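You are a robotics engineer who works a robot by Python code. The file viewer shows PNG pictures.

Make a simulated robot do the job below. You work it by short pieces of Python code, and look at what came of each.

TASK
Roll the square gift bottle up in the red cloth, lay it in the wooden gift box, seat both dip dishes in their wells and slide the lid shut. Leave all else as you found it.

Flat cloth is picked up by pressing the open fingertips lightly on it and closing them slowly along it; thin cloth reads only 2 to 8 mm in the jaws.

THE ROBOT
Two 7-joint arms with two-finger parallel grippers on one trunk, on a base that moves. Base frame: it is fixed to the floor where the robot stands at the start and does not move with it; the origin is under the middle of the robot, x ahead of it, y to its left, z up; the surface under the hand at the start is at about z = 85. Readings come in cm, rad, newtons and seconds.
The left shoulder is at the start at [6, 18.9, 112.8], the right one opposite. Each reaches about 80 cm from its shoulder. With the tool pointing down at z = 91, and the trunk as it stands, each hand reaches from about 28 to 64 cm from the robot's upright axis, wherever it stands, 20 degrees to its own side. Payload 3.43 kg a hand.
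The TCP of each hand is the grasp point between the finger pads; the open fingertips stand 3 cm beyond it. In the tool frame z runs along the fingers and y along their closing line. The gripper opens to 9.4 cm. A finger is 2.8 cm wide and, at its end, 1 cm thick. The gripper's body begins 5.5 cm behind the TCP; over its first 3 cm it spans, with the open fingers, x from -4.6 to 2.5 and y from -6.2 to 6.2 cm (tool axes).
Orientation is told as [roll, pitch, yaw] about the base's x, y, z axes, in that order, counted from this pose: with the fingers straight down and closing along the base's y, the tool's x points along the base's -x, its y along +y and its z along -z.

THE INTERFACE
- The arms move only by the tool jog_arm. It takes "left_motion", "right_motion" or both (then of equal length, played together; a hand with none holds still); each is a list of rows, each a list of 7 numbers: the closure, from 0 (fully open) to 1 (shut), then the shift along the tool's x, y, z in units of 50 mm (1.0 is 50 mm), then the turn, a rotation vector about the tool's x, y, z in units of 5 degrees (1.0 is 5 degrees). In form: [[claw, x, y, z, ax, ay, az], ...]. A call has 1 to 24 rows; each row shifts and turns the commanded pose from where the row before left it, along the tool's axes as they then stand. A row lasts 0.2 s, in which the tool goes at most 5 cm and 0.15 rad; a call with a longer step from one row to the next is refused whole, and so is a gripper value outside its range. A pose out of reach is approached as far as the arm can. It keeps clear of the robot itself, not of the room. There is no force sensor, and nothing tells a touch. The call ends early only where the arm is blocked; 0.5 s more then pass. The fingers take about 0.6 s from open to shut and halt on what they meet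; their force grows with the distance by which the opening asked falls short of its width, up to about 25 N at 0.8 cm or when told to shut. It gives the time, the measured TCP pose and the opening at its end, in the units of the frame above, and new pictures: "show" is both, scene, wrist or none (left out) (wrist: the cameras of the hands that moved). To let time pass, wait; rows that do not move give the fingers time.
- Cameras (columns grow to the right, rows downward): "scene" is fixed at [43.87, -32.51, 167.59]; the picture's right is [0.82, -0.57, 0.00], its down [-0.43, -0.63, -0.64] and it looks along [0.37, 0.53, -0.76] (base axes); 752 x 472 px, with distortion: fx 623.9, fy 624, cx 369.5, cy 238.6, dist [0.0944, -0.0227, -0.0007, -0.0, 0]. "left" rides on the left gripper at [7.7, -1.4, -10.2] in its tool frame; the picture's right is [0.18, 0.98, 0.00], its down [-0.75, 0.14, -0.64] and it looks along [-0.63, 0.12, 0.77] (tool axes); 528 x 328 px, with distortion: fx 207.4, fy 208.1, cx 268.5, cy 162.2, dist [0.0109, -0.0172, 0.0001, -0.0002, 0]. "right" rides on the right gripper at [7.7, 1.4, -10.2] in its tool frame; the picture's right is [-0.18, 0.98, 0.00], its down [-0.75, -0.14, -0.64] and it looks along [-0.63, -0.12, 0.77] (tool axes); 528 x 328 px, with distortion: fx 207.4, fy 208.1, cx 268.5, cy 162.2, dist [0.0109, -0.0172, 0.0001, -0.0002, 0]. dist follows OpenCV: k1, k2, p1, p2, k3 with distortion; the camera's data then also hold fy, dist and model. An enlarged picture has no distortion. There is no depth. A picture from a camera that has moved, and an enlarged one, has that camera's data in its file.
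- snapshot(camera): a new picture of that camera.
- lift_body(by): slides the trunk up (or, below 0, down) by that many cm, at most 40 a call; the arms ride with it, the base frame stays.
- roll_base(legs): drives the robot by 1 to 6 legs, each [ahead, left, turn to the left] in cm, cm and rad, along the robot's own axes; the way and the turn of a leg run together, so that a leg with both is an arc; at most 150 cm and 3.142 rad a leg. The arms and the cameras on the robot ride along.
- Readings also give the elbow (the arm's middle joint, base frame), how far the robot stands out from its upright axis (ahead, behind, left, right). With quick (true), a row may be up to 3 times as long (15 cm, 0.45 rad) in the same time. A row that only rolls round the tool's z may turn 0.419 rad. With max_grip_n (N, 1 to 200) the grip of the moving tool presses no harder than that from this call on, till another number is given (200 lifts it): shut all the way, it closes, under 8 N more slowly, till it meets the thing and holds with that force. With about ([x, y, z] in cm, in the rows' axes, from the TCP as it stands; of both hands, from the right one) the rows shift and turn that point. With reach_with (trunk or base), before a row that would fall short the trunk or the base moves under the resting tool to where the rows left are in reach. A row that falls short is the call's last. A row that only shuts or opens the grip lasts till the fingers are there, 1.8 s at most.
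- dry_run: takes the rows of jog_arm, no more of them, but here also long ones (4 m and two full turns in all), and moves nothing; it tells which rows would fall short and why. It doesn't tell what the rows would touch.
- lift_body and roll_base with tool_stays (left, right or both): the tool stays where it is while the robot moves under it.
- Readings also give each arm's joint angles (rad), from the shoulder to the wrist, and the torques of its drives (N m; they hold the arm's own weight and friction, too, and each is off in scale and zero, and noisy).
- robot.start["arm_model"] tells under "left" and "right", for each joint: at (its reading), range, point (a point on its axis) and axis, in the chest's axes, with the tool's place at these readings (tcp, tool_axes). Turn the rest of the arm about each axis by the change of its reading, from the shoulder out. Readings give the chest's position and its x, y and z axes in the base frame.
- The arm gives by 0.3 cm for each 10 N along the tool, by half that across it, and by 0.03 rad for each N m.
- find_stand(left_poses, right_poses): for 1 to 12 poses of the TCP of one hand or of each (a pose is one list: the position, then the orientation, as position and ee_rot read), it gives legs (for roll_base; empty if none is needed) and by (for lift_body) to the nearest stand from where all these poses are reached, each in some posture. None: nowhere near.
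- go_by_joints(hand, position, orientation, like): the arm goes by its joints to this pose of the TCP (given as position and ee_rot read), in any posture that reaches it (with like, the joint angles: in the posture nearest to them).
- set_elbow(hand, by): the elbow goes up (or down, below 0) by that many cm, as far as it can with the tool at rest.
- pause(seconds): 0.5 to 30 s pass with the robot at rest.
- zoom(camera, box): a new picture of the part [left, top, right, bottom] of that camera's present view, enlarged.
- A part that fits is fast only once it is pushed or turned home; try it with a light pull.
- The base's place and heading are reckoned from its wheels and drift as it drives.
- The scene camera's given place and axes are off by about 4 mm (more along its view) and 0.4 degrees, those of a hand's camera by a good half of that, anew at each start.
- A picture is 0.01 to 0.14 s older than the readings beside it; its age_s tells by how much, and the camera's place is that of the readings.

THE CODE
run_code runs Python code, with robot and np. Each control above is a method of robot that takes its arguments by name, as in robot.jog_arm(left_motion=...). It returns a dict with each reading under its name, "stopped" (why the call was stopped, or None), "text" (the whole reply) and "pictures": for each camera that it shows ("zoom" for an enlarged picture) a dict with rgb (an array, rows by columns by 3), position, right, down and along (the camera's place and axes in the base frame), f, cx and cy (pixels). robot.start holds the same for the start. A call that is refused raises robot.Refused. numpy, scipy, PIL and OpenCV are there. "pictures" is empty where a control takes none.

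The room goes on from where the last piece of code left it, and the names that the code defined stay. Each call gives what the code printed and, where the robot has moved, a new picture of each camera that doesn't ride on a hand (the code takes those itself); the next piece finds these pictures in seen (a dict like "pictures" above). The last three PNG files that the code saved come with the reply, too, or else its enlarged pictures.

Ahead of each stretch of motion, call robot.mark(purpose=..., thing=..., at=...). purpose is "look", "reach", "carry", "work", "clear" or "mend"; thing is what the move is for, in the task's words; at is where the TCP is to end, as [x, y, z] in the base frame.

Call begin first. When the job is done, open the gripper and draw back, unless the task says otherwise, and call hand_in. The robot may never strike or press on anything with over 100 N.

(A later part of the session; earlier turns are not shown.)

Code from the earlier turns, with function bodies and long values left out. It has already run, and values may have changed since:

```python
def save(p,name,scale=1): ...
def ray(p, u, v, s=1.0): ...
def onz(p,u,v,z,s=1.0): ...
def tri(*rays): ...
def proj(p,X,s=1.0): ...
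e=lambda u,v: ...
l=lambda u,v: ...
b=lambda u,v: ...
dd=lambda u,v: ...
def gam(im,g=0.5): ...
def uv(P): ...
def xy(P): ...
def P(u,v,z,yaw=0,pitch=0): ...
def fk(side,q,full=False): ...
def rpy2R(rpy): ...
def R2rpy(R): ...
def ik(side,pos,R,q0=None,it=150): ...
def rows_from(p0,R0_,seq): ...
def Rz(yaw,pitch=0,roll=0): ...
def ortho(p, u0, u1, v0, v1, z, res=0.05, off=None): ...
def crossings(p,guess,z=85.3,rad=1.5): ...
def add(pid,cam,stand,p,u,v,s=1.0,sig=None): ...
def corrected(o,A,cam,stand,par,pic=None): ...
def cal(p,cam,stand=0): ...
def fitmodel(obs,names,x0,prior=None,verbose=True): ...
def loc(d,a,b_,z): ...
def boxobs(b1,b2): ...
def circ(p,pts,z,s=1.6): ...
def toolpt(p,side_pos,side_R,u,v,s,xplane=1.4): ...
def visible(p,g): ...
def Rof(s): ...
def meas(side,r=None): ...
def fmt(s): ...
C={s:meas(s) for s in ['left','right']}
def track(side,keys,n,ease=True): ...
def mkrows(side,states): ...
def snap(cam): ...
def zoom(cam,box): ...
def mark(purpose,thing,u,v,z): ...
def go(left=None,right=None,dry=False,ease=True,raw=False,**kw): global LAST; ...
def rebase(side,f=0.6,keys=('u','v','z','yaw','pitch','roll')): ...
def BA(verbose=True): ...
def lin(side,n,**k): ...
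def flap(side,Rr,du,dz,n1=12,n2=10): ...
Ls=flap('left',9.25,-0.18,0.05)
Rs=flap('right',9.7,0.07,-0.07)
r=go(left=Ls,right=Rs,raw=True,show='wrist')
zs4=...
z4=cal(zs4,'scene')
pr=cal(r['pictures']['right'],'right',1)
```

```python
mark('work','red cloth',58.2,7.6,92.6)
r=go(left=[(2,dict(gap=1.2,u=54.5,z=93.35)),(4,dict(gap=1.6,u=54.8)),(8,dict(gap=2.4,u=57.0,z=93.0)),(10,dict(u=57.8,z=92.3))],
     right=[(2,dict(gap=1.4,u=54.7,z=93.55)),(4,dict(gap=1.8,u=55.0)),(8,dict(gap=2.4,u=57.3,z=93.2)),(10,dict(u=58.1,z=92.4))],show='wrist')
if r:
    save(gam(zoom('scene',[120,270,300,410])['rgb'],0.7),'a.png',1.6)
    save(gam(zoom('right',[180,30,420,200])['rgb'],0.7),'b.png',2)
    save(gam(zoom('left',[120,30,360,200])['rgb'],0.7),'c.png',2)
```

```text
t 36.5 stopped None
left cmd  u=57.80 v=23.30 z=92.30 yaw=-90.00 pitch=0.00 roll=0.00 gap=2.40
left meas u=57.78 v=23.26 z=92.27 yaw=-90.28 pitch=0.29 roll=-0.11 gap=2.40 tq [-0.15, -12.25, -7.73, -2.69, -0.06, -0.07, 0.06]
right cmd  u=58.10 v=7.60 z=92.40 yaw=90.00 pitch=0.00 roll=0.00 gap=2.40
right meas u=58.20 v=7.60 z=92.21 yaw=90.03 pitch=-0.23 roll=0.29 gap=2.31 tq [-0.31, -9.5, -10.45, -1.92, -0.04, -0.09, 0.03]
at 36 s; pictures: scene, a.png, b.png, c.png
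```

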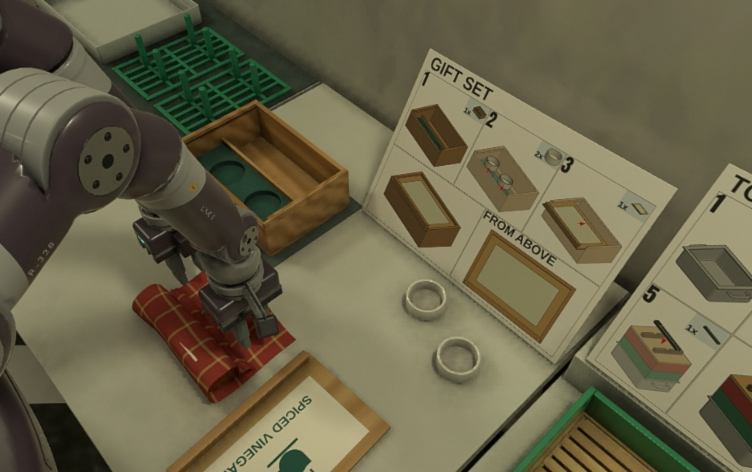

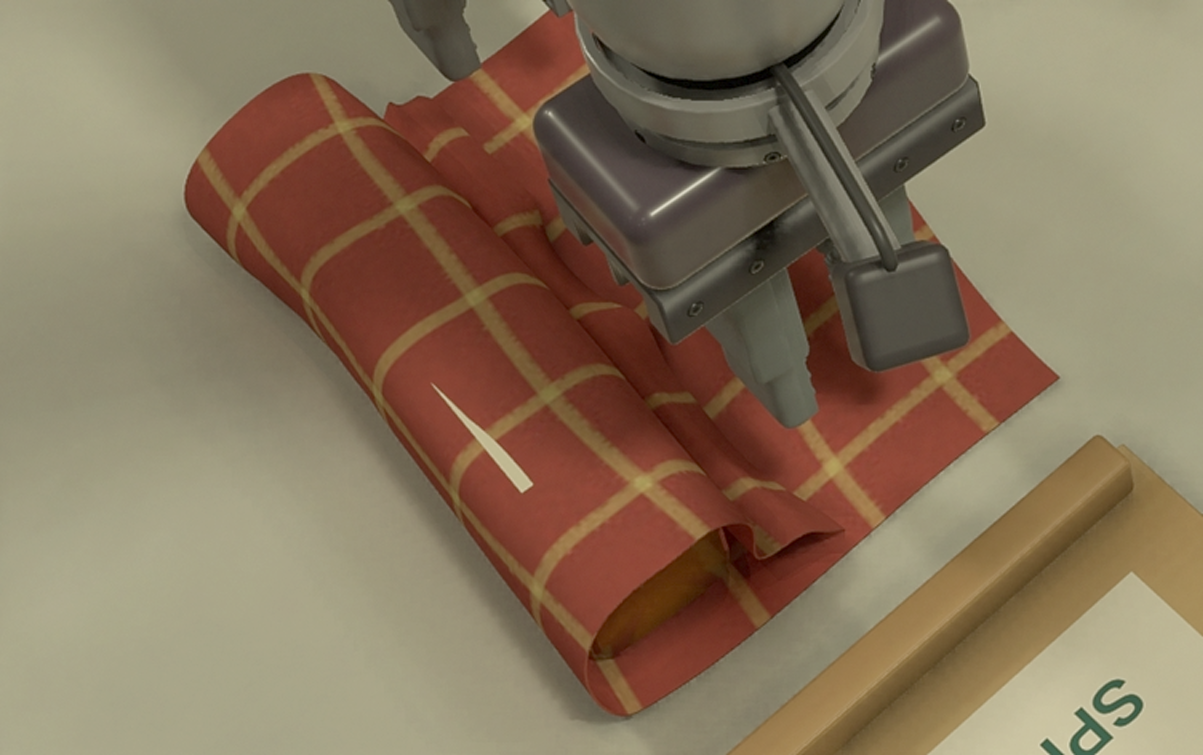

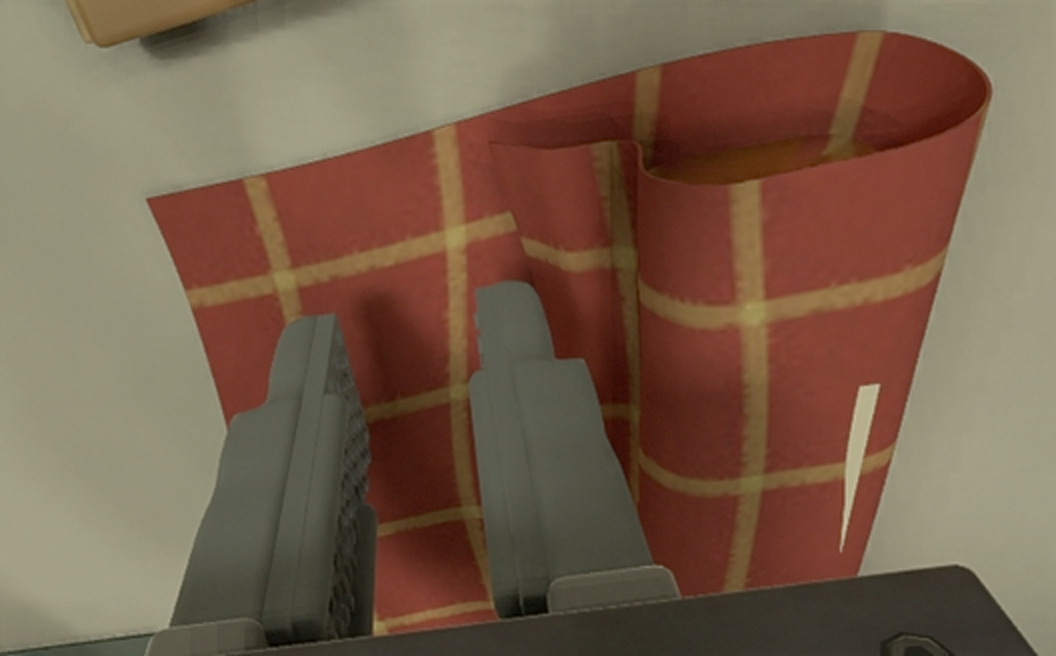

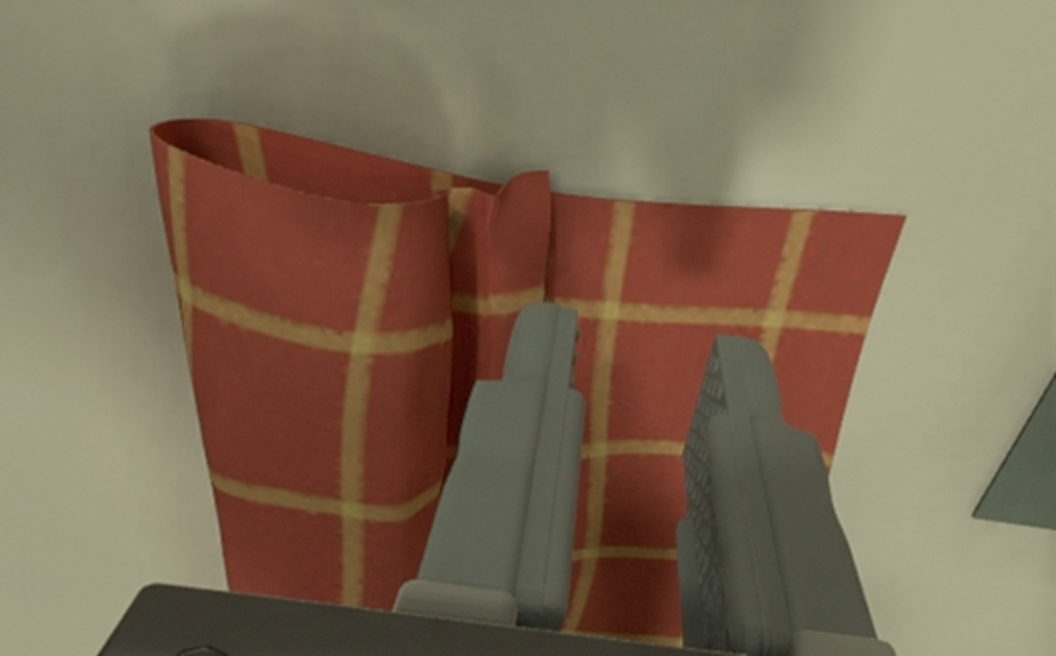

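```python
a_=cal(zoom('scene',[120,270,300,410]),'scene'); b_=cal(zoom('right',[180,30,420,200]),'right',1); c_=cal(zoom('left',[120,30,360,200]),'left',1)
def t2(*rs):
    X,e_=tri(*rs); return uv(X).round(2).tolist(),e_
print('end corner',t2(ray(a_,845,532,1.6),ray(b_,489,141,2)))
print('line0 at edge',t2(ray(a_,765,556,1.6),ray(b_,605,143,2)))
print('g10',t2(ray(a_,645,484,1.6),ray(b_,752,315,2)))
print('g11',t2(ray(a_,550,392,1.6),ray(b_,748,487,2)))
print('g14',t2(ray(a_,346,128,1.6),ray(c_,362,343,2)))
print('g13',t2(ray(a_,407,203,1.6),ray(c_,353,510,2)))
print('g24',t2(ray(a_,237,214,1.6),ray(c_,186,292,2)))
print('g20',t2(ray(a_,537,592,1.6),ray(b_,946,257,2)))
print('label',t2(ray(a_,521,492,1.6),ray(b_,880,384,2)))
print('end v1',t2(ray(a_,783,489,1.6),ray(b_,523,246,2)))
print('end left corner',t2(ray(a_,388,103,1.6),ray(c_,549,171,2)))
```

```text
end corner ([56.32, 5.21, 84.99], [0.03, 0.03])
line0 at edge ([54.14, 5.43, 86.05], [0.11, 0.11])
g10 ([52.36, 7.55, 89.47], [0.04, 0.04])
g11 ([52.07, 11.54, 89.43], [0.03, 0.03])
g14 ([52.63, 22.98, 88.91], [0.03, 0.03])
g13 ([52.45, 19.21, 89.48], [0.02, 0.02])
g24 ([49.05, 23.04, 88.15], [0.09, 0.09])
g20 ([48.75, 7.48, 88.5], [0.12, 0.12])
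label ([49.88, 9.49, 89.43], [0.0, 0.0])
end v1 ([55.87, 7.57, 84.82], [0.03, 0.03])
end left corner ([55.12, 25.7, 85.23], [0.5, 0.5])
at 36 s; pictures: 117_zoom.png, 118_zoom.png, 119_zoom.png
```

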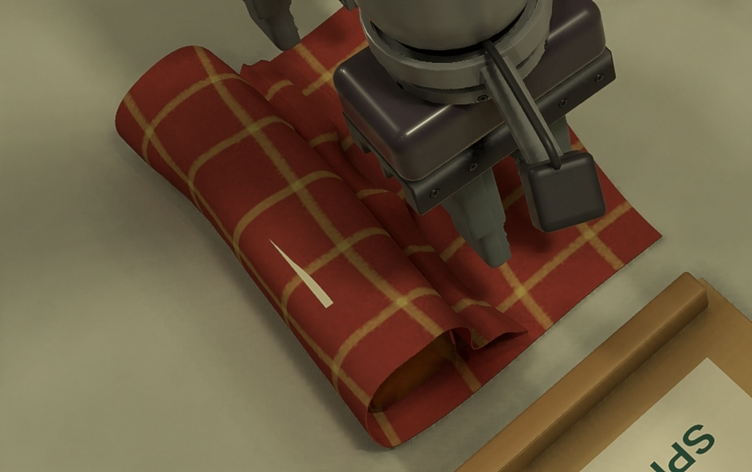

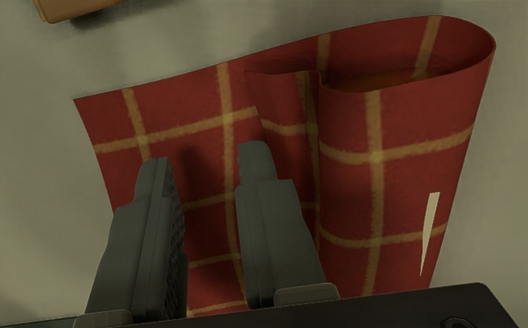

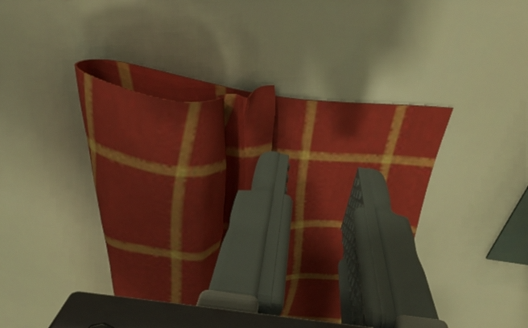

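```python
rebase('left',0.5,keys=('u','v','z'))
mark('reach','square gift bottle in the red cloth',53.0,13.5,91.3)
L=[(3,dict(u=56.8,v=22.3,z=94.6,gap=4.5)),(9,dict(u=52.6,v=14,z=94.6,gap=9.4)),(14,dict(u=52.5,v=13.5,z=91.4)),(16,dict(u=53.0,z=91.3))]
R_=[(3,dict(u=57.5,v=5.5,z=95.5,gap=4)),(9,dict(u=47,v=-9,z=102,yaw=52,gap=8)),(16,dict(u=38,v=-19,z=104,yaw=15,gap=9.4))]
r=go(left=L,right=R_,show='wrist')
def tumble(side,up,zp,tip0,th0,th1,n,extra=0.3,hg=4.7):
    r0=np.hypot(up-tip0[0],tip0[1]-zp); a0=np.arctan2(tip0[1]-zp,up-tip0[0]); out=[]
    for i in range(1,n+1):
        th=th0+(th1-th0)*i/n; a=a0+np.radians(th)
        d=dict(C[side]); d['u']=up-r0*np.cos(a)+hg; d['z']=zp+r0*np.sin(a)+3+extra*np.interp(th,[0,25,60,90],[0,1,0.5,0]); out.append(d)
    return out
if r:
    la=r['pictures']['left']; save(la,'a.png',2)
    mark('work','square gift bottle in the red cloth',58.6,13.5,94.0)
    pre=lin('left',2,u=53.6)
    r=go(left=pre+tumble('left',53.6,85.3,(48.9,88.3),0,18,5),raw=True,show='wrist')
    lb=r['pictures']['left']; save(lb,'b.png',2); zs5=zoom('scene',[120,270,300,410]); save(gam(zs5['rgb'],0.7),'c.png',1.6)
```

```text
t 40.7 stopped None
left cmd  u=53.00 v=13.50 z=91.30 yaw=-90.00 pitch=0.00 roll=0.00 gap=9.40
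left meas u=52.81 v=13.41 z=91.41 yaw=-89.99 pitch=0.00 roll=0.11 gap=9.40 tq [0.06, -12.12, -7.7, -2.48, -0.05, -0.04, 0.05]
right cmd  u=38.00 v=-19.00 z=104.00 yaw=15.00 pitch=0.00 roll=0.00 gap=9.40
right meas u=37.98 v=-19.12 z=103.95 yaw=15.03 pitch=-0.30 roll=-0.22 gap=9.11 tq [-0.18, -3.75, -7.77, -1.87, -0.01, -0.05, 0.0]
t 42.6 stopped None
left cmd  u=54.76 v=13.50 z=92.82 yaw=-90.00 pitch=0.00 roll=0.00 gap=9.40
left meas u=54.59 v=13.41 z=92.85 yaw=-89.99 pitch=0.11 roll=0.11 gap=9.40 tq [0.24, -12.25, -8.28, -3.02, 0.03, 0.07, -0.02]
at 43 s; pictures: scene, a.png, b.png, c.png
```

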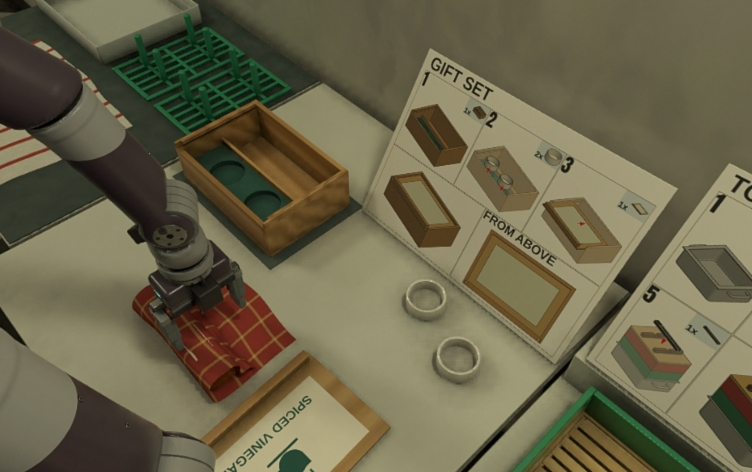

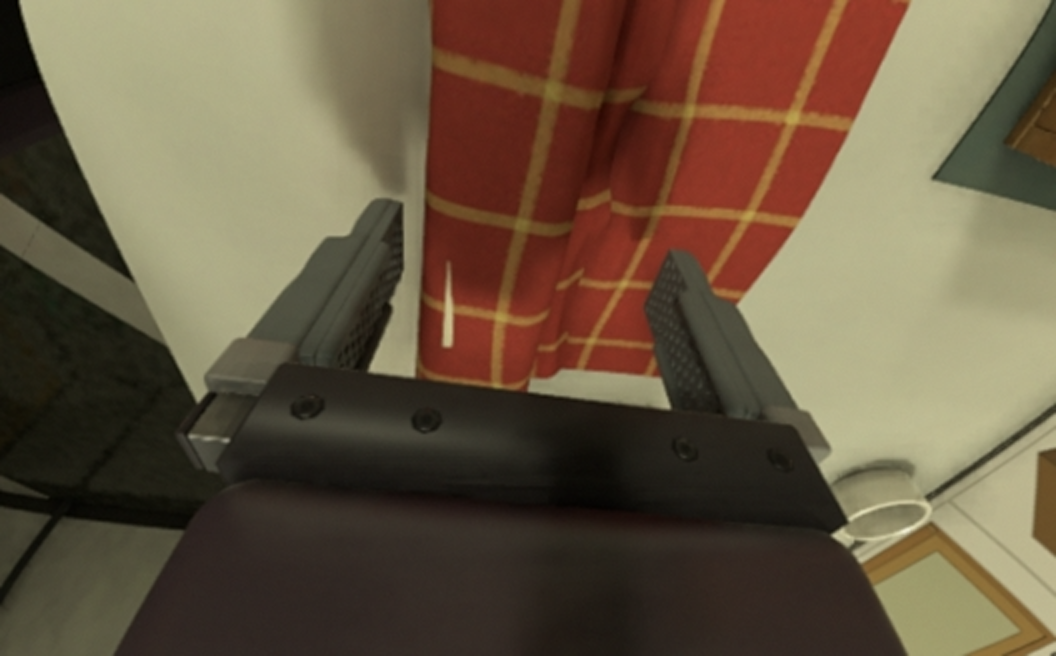

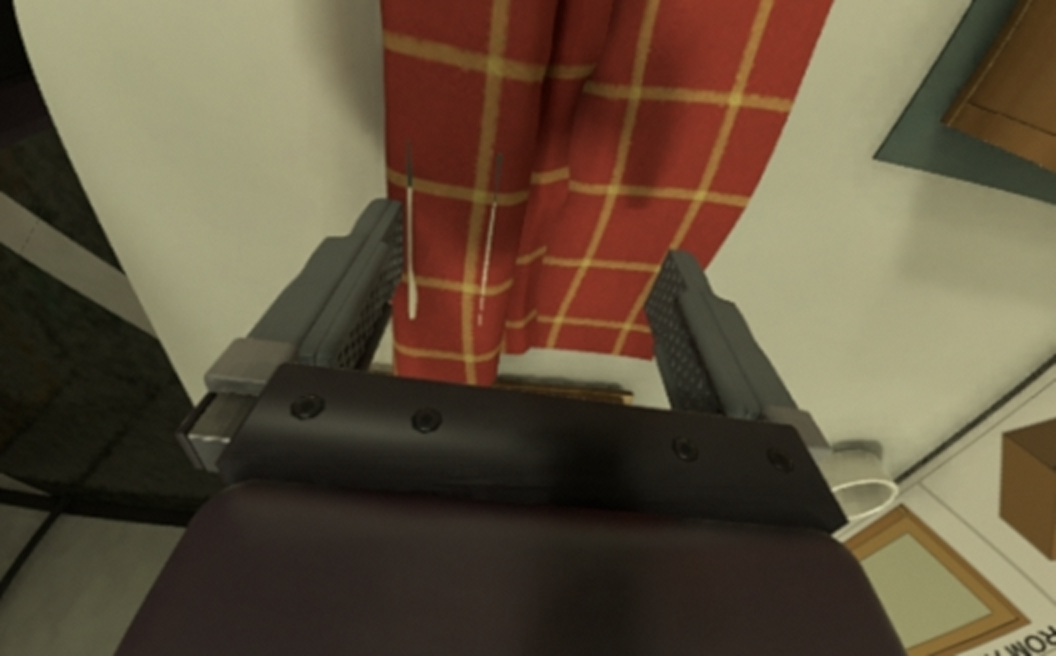

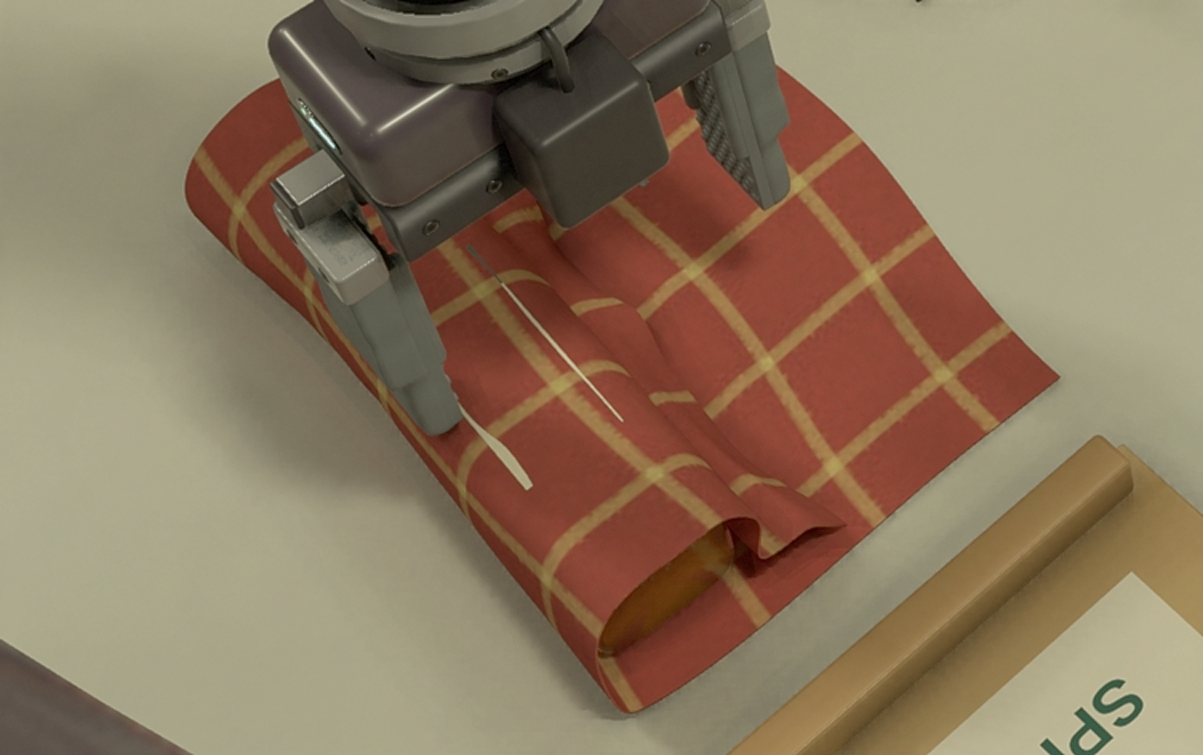

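```python
rebase('left',1.0,keys=('u','v')); C['left']['z']+=0.05
mark('mend','square gift bottle in the red cloth',55.0,13.5,92.4)
s0=dict(C['left'])
def at(**k):
    d=dict(C['left']); d.update(k); return d
seq=[at(u=54.0,z=93.05),at(u=53.1,z=92.9),at(u=52.6,z=92.0),at(u=52.6,z=91.0),at(u=52.8,z=90.5),at(u=53.15,z=90.55),at(u=53.55,z=90.85),at(u=53.9,z=91.15)]
r=go(left=seq+tumble('left',53.55,85.3,(49.2,88.15),0,16,4,extra=0.0),raw=True,show='wrist')
lb=r['pictures']['left']; save(lb,'b.png',2); zs5=zoom('scene',[120,270,300,410]); save(gam(zs5['rgb'],0.7),'c.png',1.6)
```

```text
t 45.3 stopped None
left cmd  u=54.85 v=13.41 z=92.24 yaw=-90.00 pitch=0.00 roll=0.00 gap=9.40
left meas u=54.97 v=13.45 z=92.21 yaw=-89.99 pitch=0.11 roll=0.11 gap=9.40 tq [0.22, -11.92, -8.41, -3.5, -0.02, -0.08, 0.0]
at 45 s; pictures: scene, b.png, c.png
```

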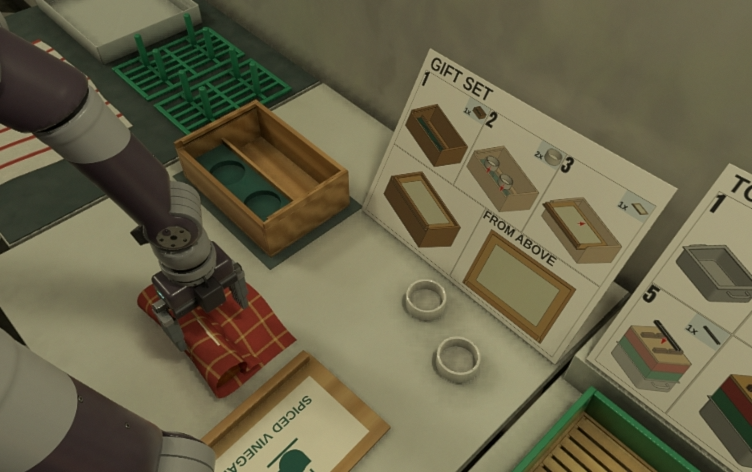

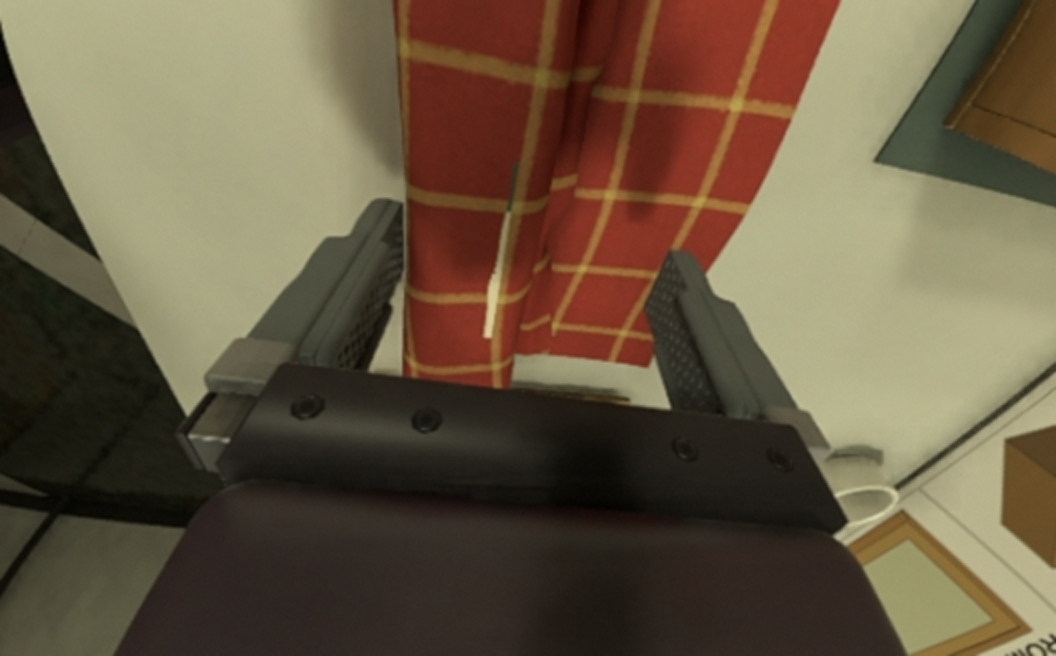

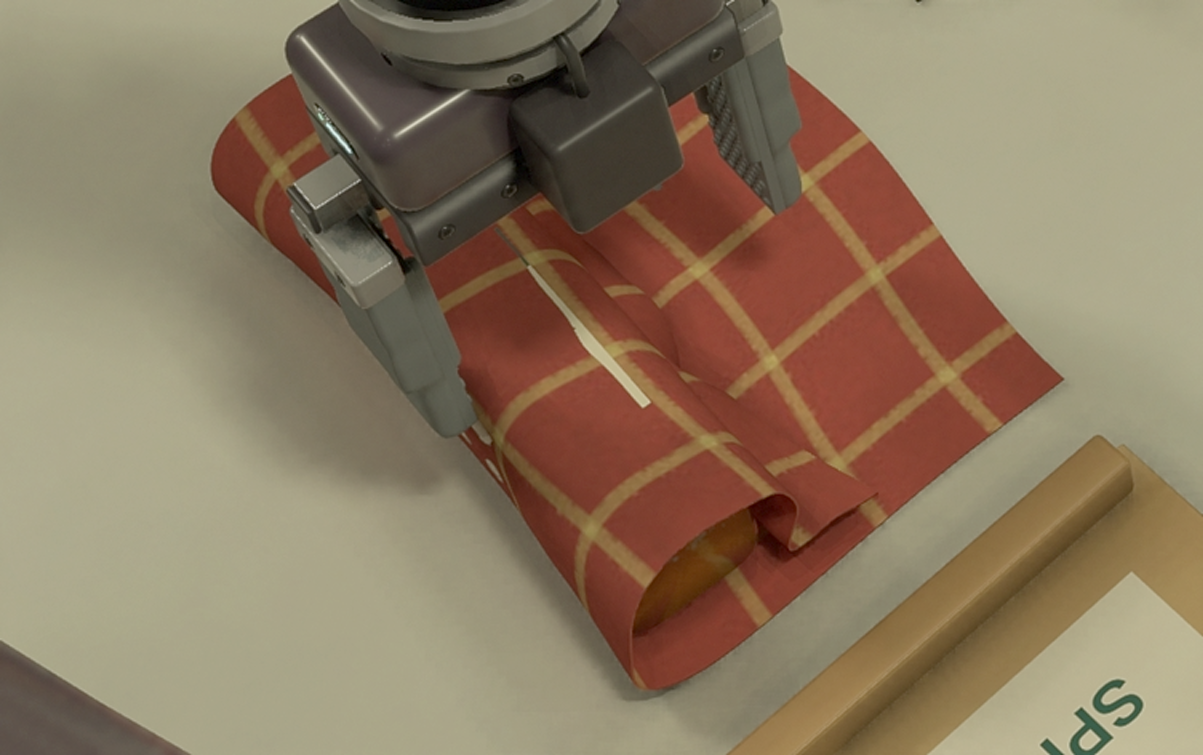

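```python
z5=cal(zs5,'scene'); lbc=cal(lb,'left',1)
print('label front corner',t2(ray(z5,650,404,1.6),ray(lbc,491,338,2)),uv(onz(z5,650,404,89.43,1.6)).round(2))
print('label green/white',uv(onz(z5,531,264,89.43,1.6)).round(2))
print('end corner',uv(onz(z5,878,493,85.2,1.6)).round(2),'far corner',uv(onz(z5,1063,379,85.07,1.6)).round(2))
def grip_tilt_state(side,piv_u,piv_z,th,cw=2.15,h_tcp=5.85,**k):
    t=np.radians(th); d=dict(C[side])
    d['u']=piv_u-cw*np.cos(t)+h_tcp*np.sin(t); d['z']=piv_z+cw*np.sin(t)+h_tcp*np.cos(t); d['pitch']=th; d.update(k); return d
for pu in [54.7,50,47,44]:
    for th in [24,28,32,36,40]:
        sts=[grip_tilt_state('left',54.7+(pu-54.7)*f,85.25,th*f) for f in np.linspace(0,1,8)]
        d=robot.dry_run(left_motion=mkrows('left',sts))
        if d['text'].strip()!='every row is in reach': print(pu,th,d['text'][:200]); break
    else: print(pu,'all ok')
```

```text
label front corner ([53.86, 9.47, 89.34], [0.04, 0.04]) [53.8   9.41 89.43]
label green/white [53.87 15.24 89.43]
end corner [57.63  5.47 85.2 ] far corner [63.59  4.93 85.07]
54.7 32 left hand would fall short: row 8 (row 8: joint 6 at its end (1 is at the shoulder); short by 0.5 cm and 0.07 rad; no clear posture reaches the last pose from here; it does with the base 10.0 cm ahead
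50 36 left hand would fall short: row 8 (row 8: joint 6 at its end (1 is at the shoulder); short by 0.1 cm and 0.087 rad; another posture of the arm reaches the last pose; with reach_with the robot looks fo
47 40 left hand would fall short: row 8 (row 8: joint 6 at its end (1 is at the shoulder); short by 0.4 cm and 0.087 rad; another posture of the arm reaches the last pose; with reach_with the robot looks fo
44 all ok
at 45 s; pictures: scene
```

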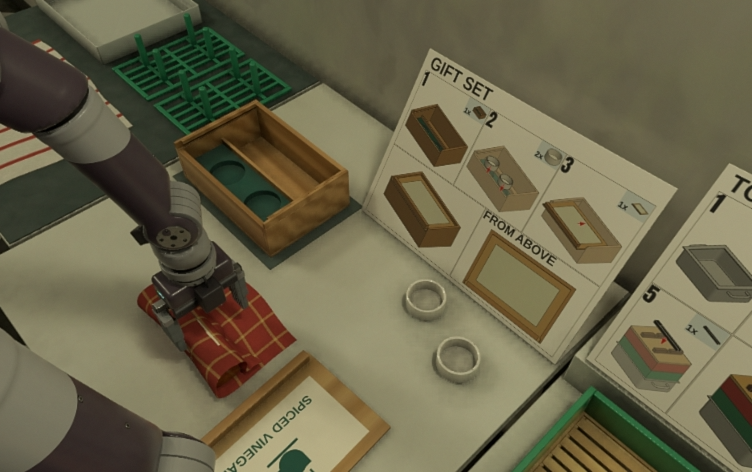

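```python
mark('work','square gift bottle in the red cloth',52.3,13.4,91.0)
seq=[at(u=54.65,z=91.8),at(u=54.55,z=91.2),at(u=54.3,z=91.0,gap=8.6),at(u=53.8,z=91.0,gap=7.6),at(u=53.3,z=91.0,gap=6.6),at(u=52.8,z=91.0,gap=5.6),at(u=52.4,z=91.0,gap=4.6),at(u=52.3,z=91.0,gap=3.7),at(u=52.3,z=91.0,gap=3.7)]
r=go(left=seq,raw=True,show='wrist')
save(r['pictures']['left'],'b.png',2); zs5=zoom('scene',[120,270,300,410]); save(gam(zs5['rgb'],0.7),'c.png',1.6)
```

```text
t 47.2 stopped None
left cmd  u=52.30 v=13.41 z=91.00 yaw=-90.00 pitch=0.00 roll=0.00 gap=3.70
left meas u=52.32 v=13.34 z=90.88 yaw=-89.99 pitch=0.00 roll=0.23 gap=4.56 tq [-0.07, -11.27, -7.92, -2.65, 0.09, 0.22, -0.02]
at 47 s; pictures: scene, b.png, c.png
```

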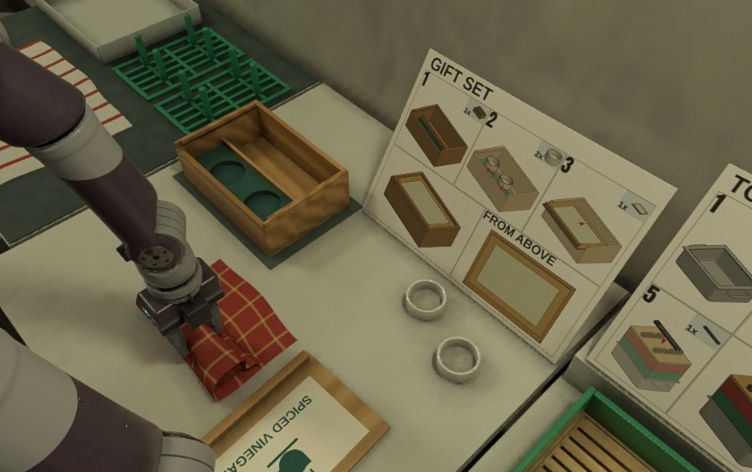

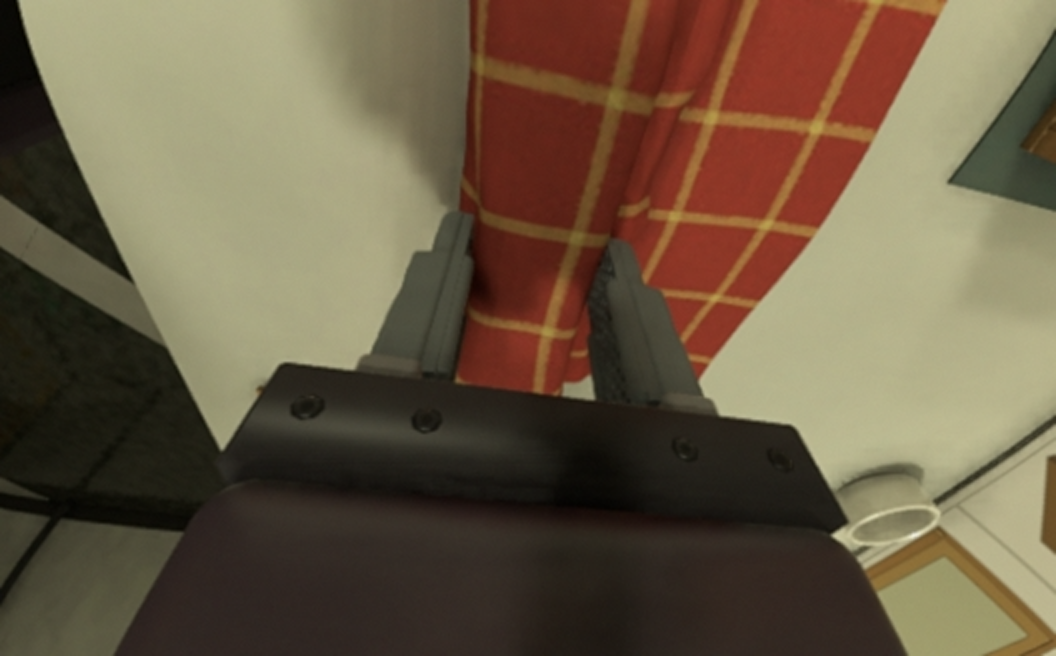

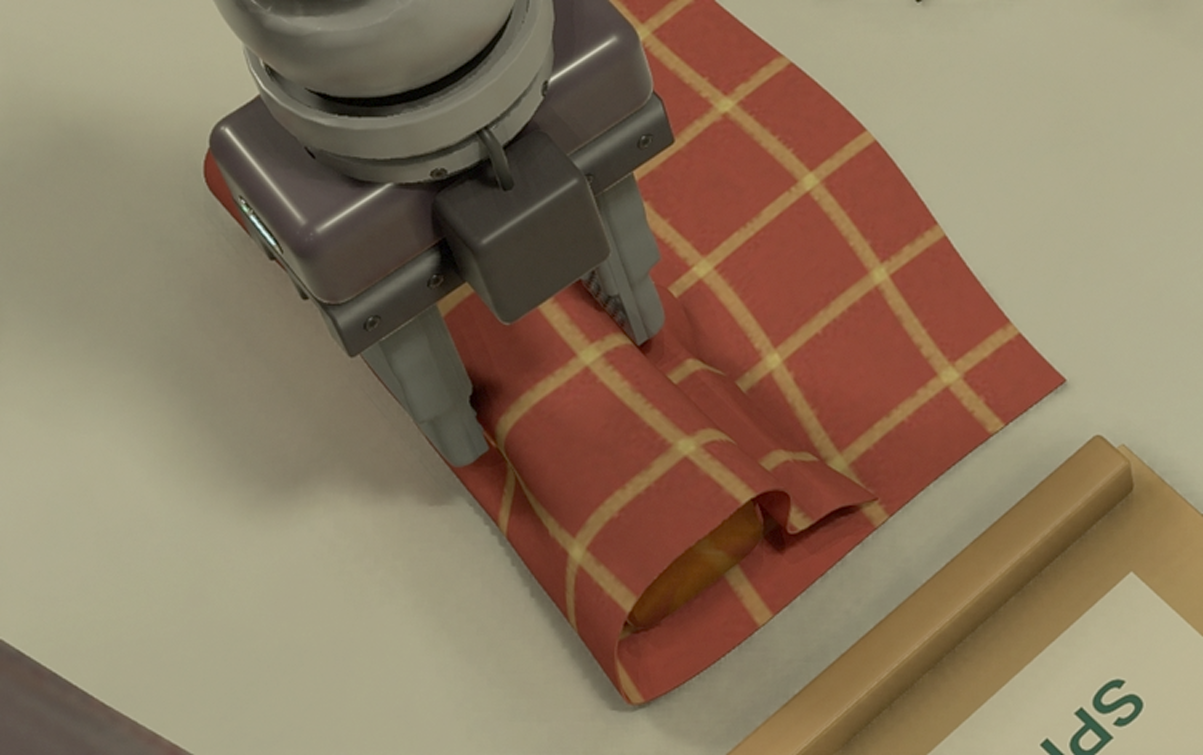

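```python
def ease(n,w=0.6): 
    t=np.arange(1,n+1)/n; return (1-w)*t+w*(0.5-0.5*np.cos(np.pi*t))
h_t=C['left']['z']-85.25; p0=C['left']['u']+2.15
sts=[grip_tilt_state('left',p0+(47.5-p0)*f,85.25+0.12*min(1,3*f),33*f,h_tcp=h_t) for f in ease(11)]
mark('work','square gift bottle in the red cloth',sts[-1]['u'],13.4,sts[-1]['z'])
r=go(left=sts,raw=True,show='wrist')
if r:
    save(r['pictures']['left'],'b.png',2); zs5=zoom('scene',[100,290,280,430]); save(gam(zs5['rgb'],0.7),'c.png',1.6)
```

```text
t 49.8 stopped None
left cmd  u=48.83 v=13.41 z=91.36 yaw=-90.00 pitch=33.00 roll=0.00 gap=3.70
left meas u=48.90 v=13.41 z=91.40 yaw=-89.99 pitch=33.29 roll=-0.01 gap=4.54 tq [-0.09, -14.03, -8.22, -2.76, 0.14, 0.94, 0.05]
at 50 s; pictures: scene, b.png, c.png
```

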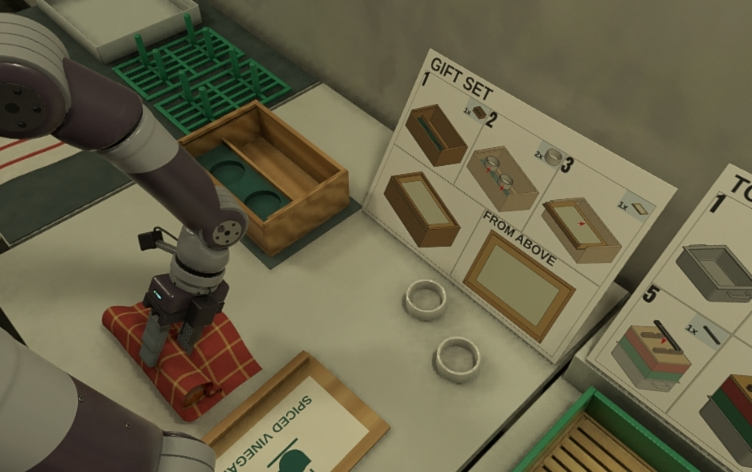

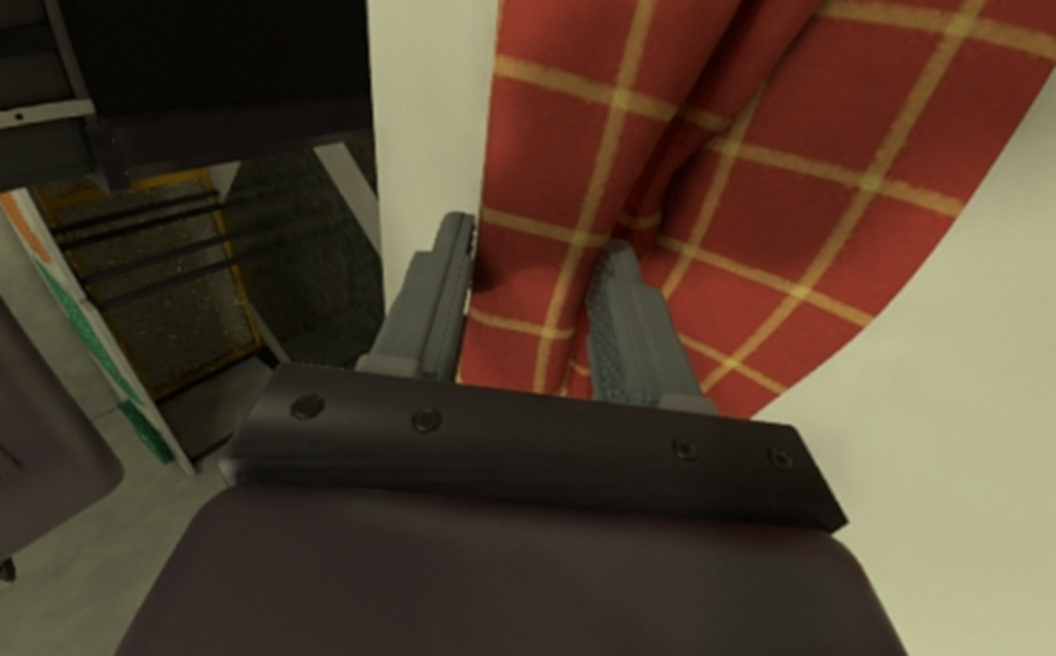

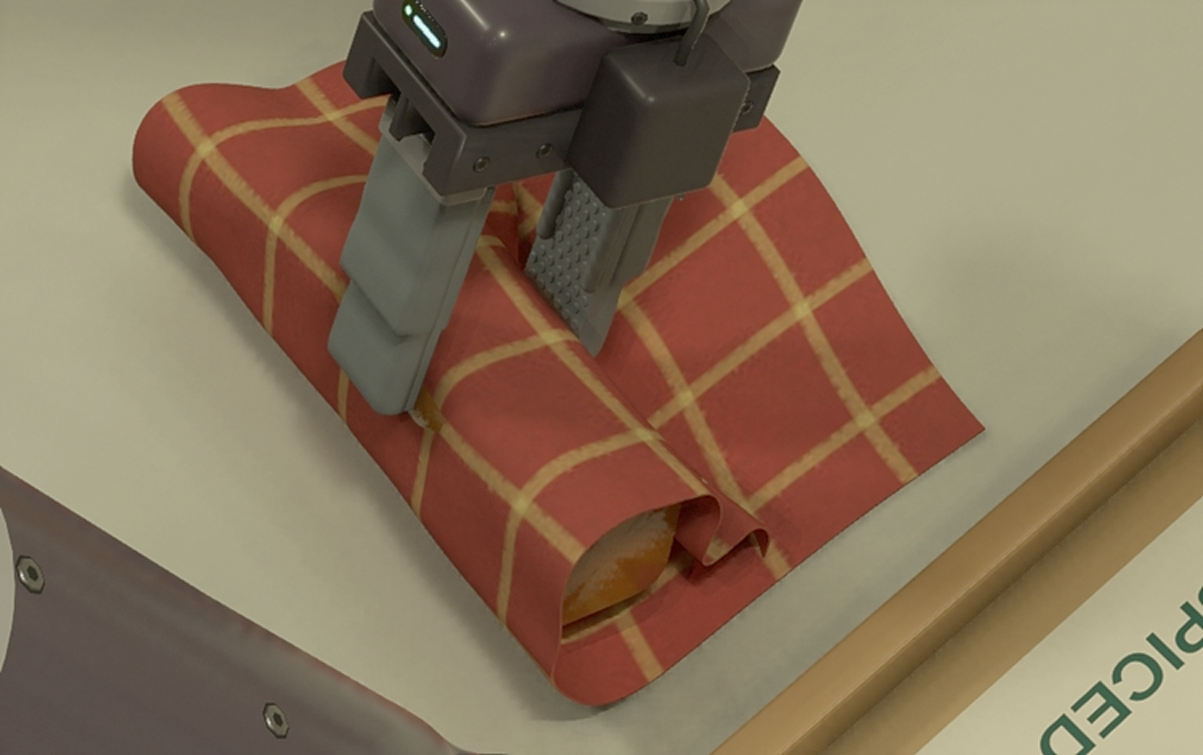

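```python
def push_states(side,pu,pz,wg,tip_b,th0,p0_):
    plan=[(-0.25,0,0),(0.35,1,1),(0.95,3,3),(1.55,6,5.5),(2.15,10,8),(2.7,15,11),(3.2,20,14),(3.6,26,17.5),(4.0,32,21),(4.0,36,24)]
    out=[]
    for dg,dth,dp in plan:
        t=np.radians(th0+dth); p=np.radians(p0_-dp); g=wg+max(dg,0)
        tu=pu+tip_b[0]*np.cos(t)+tip_b[1]*np.sin(t); tz=pz-tip_b[0]*np.sin(t)+tip_b[1]*np.cos(t)
        d=dict(C[side]); d.update(u=tu+3*np.sin(p)+g/2*np.cos(p),z=tz+3*np.cos(p)-g/2*np.sin(p),pitch=p0_-dp,gap=wg+dg); out.append(d)
    return out
sts=push_states('left',47.5,85.37,4.54,(-2.15-2.27,h_t-3),33,33)
mark('work','square gift bottle in the red cloth',sts[-1]['u'],13.4,sts[-1]['z'])
r=go(left=sts,raw=True,show='wrist')
if r:
    save(r['pictures']['left'],'b.png',2); zs5=zoom('scene',[100,290,280,430]); save(gam(zs5['rgb'],0.7),'c.png',1.6)
```

```text
t 52.4 stopped None
left cmd  u=53.17 v=13.41 z=92.78 yaw=-90.00 pitch=9.00 roll=0.00 gap=8.54
left meas u=53.30 v=13.50 z=92.64 yaw=-90.24 pitch=9.28 roll=-0.13 gap=8.52 tq [0.11, -12.54, -7.88, -2.9, 0.09, 0.16, 0.04]
at 52 s; pictures: scene, b.png, c.png
```

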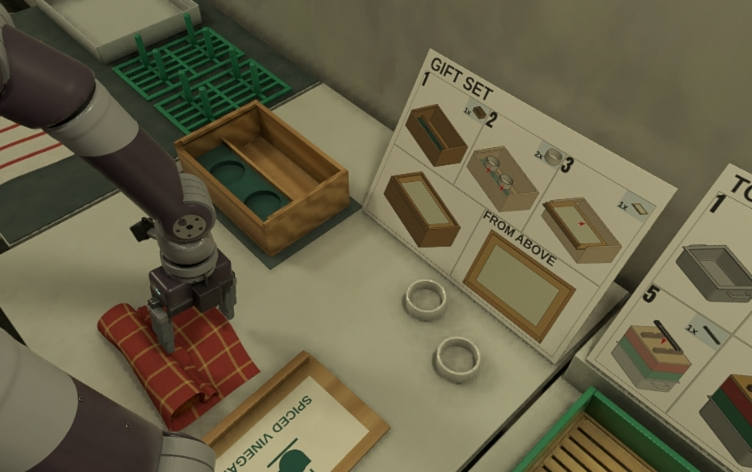

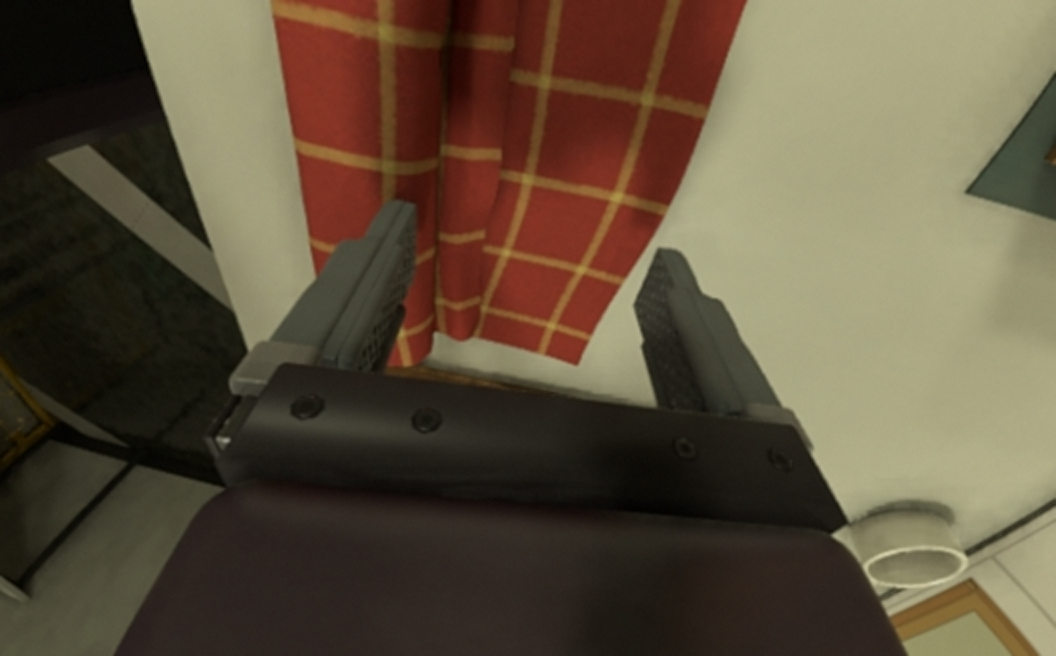

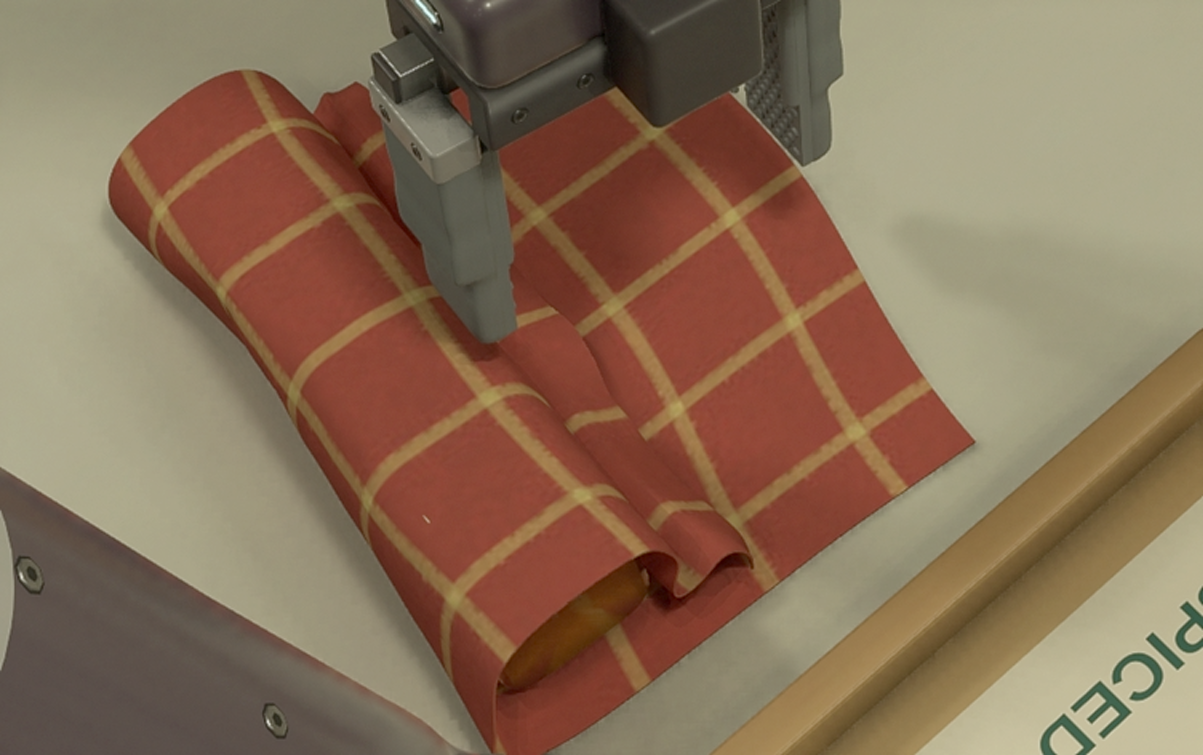

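```python
z5=cal(zs5,'scene'); lbc=cal(r['pictures']['left'],'left',1)
print('label glint',uv(onz(z5,428,521,89.43,1.6)).round(2))
print('base bottom',[uv(onz(z5,*q,85.3,1.6)).round(2) for q in [(503,690),(647,592)]])
print('g12',t2(ray(z5,418,297,1.6),ray(lbc,389,166,2)),'g13',t2(ray(z5,344,201,1.6),ray(lbc,385,33,2)))
print('far corner',uv(onz(z5,975,442,85.07,1.6)).round(2), 'end',uv(onz(z5,752,568,85.2,1.6)).round(2))
zs6=zoom('scene',[150,375,235,440]); save(gam(zs6['rgb'],0.6),'a.png',1.6)
zr6=zoom('right',[330,0,528,200]); save(gam(zr6['rgb'],0.7),'b.png',2); save(snap('right'),'c.png',2)
```

```text
label glint [44.14  9.61 89.43]
base bottom [array([43.4 ,  6.71, 85.3 ]), array([47.58,  6.51, 85.3 ])]
g12 ([47.25, 15.37, 89.55], [0.02, 0.02]) g13 ([47.32, 19.24, 89.63], [0.0, 0.0])
far corner [56.5   4.35 85.07] end [49.99  5.28 85.2 ]
at 52 s; pictures: a.png, b.png, c.png
```

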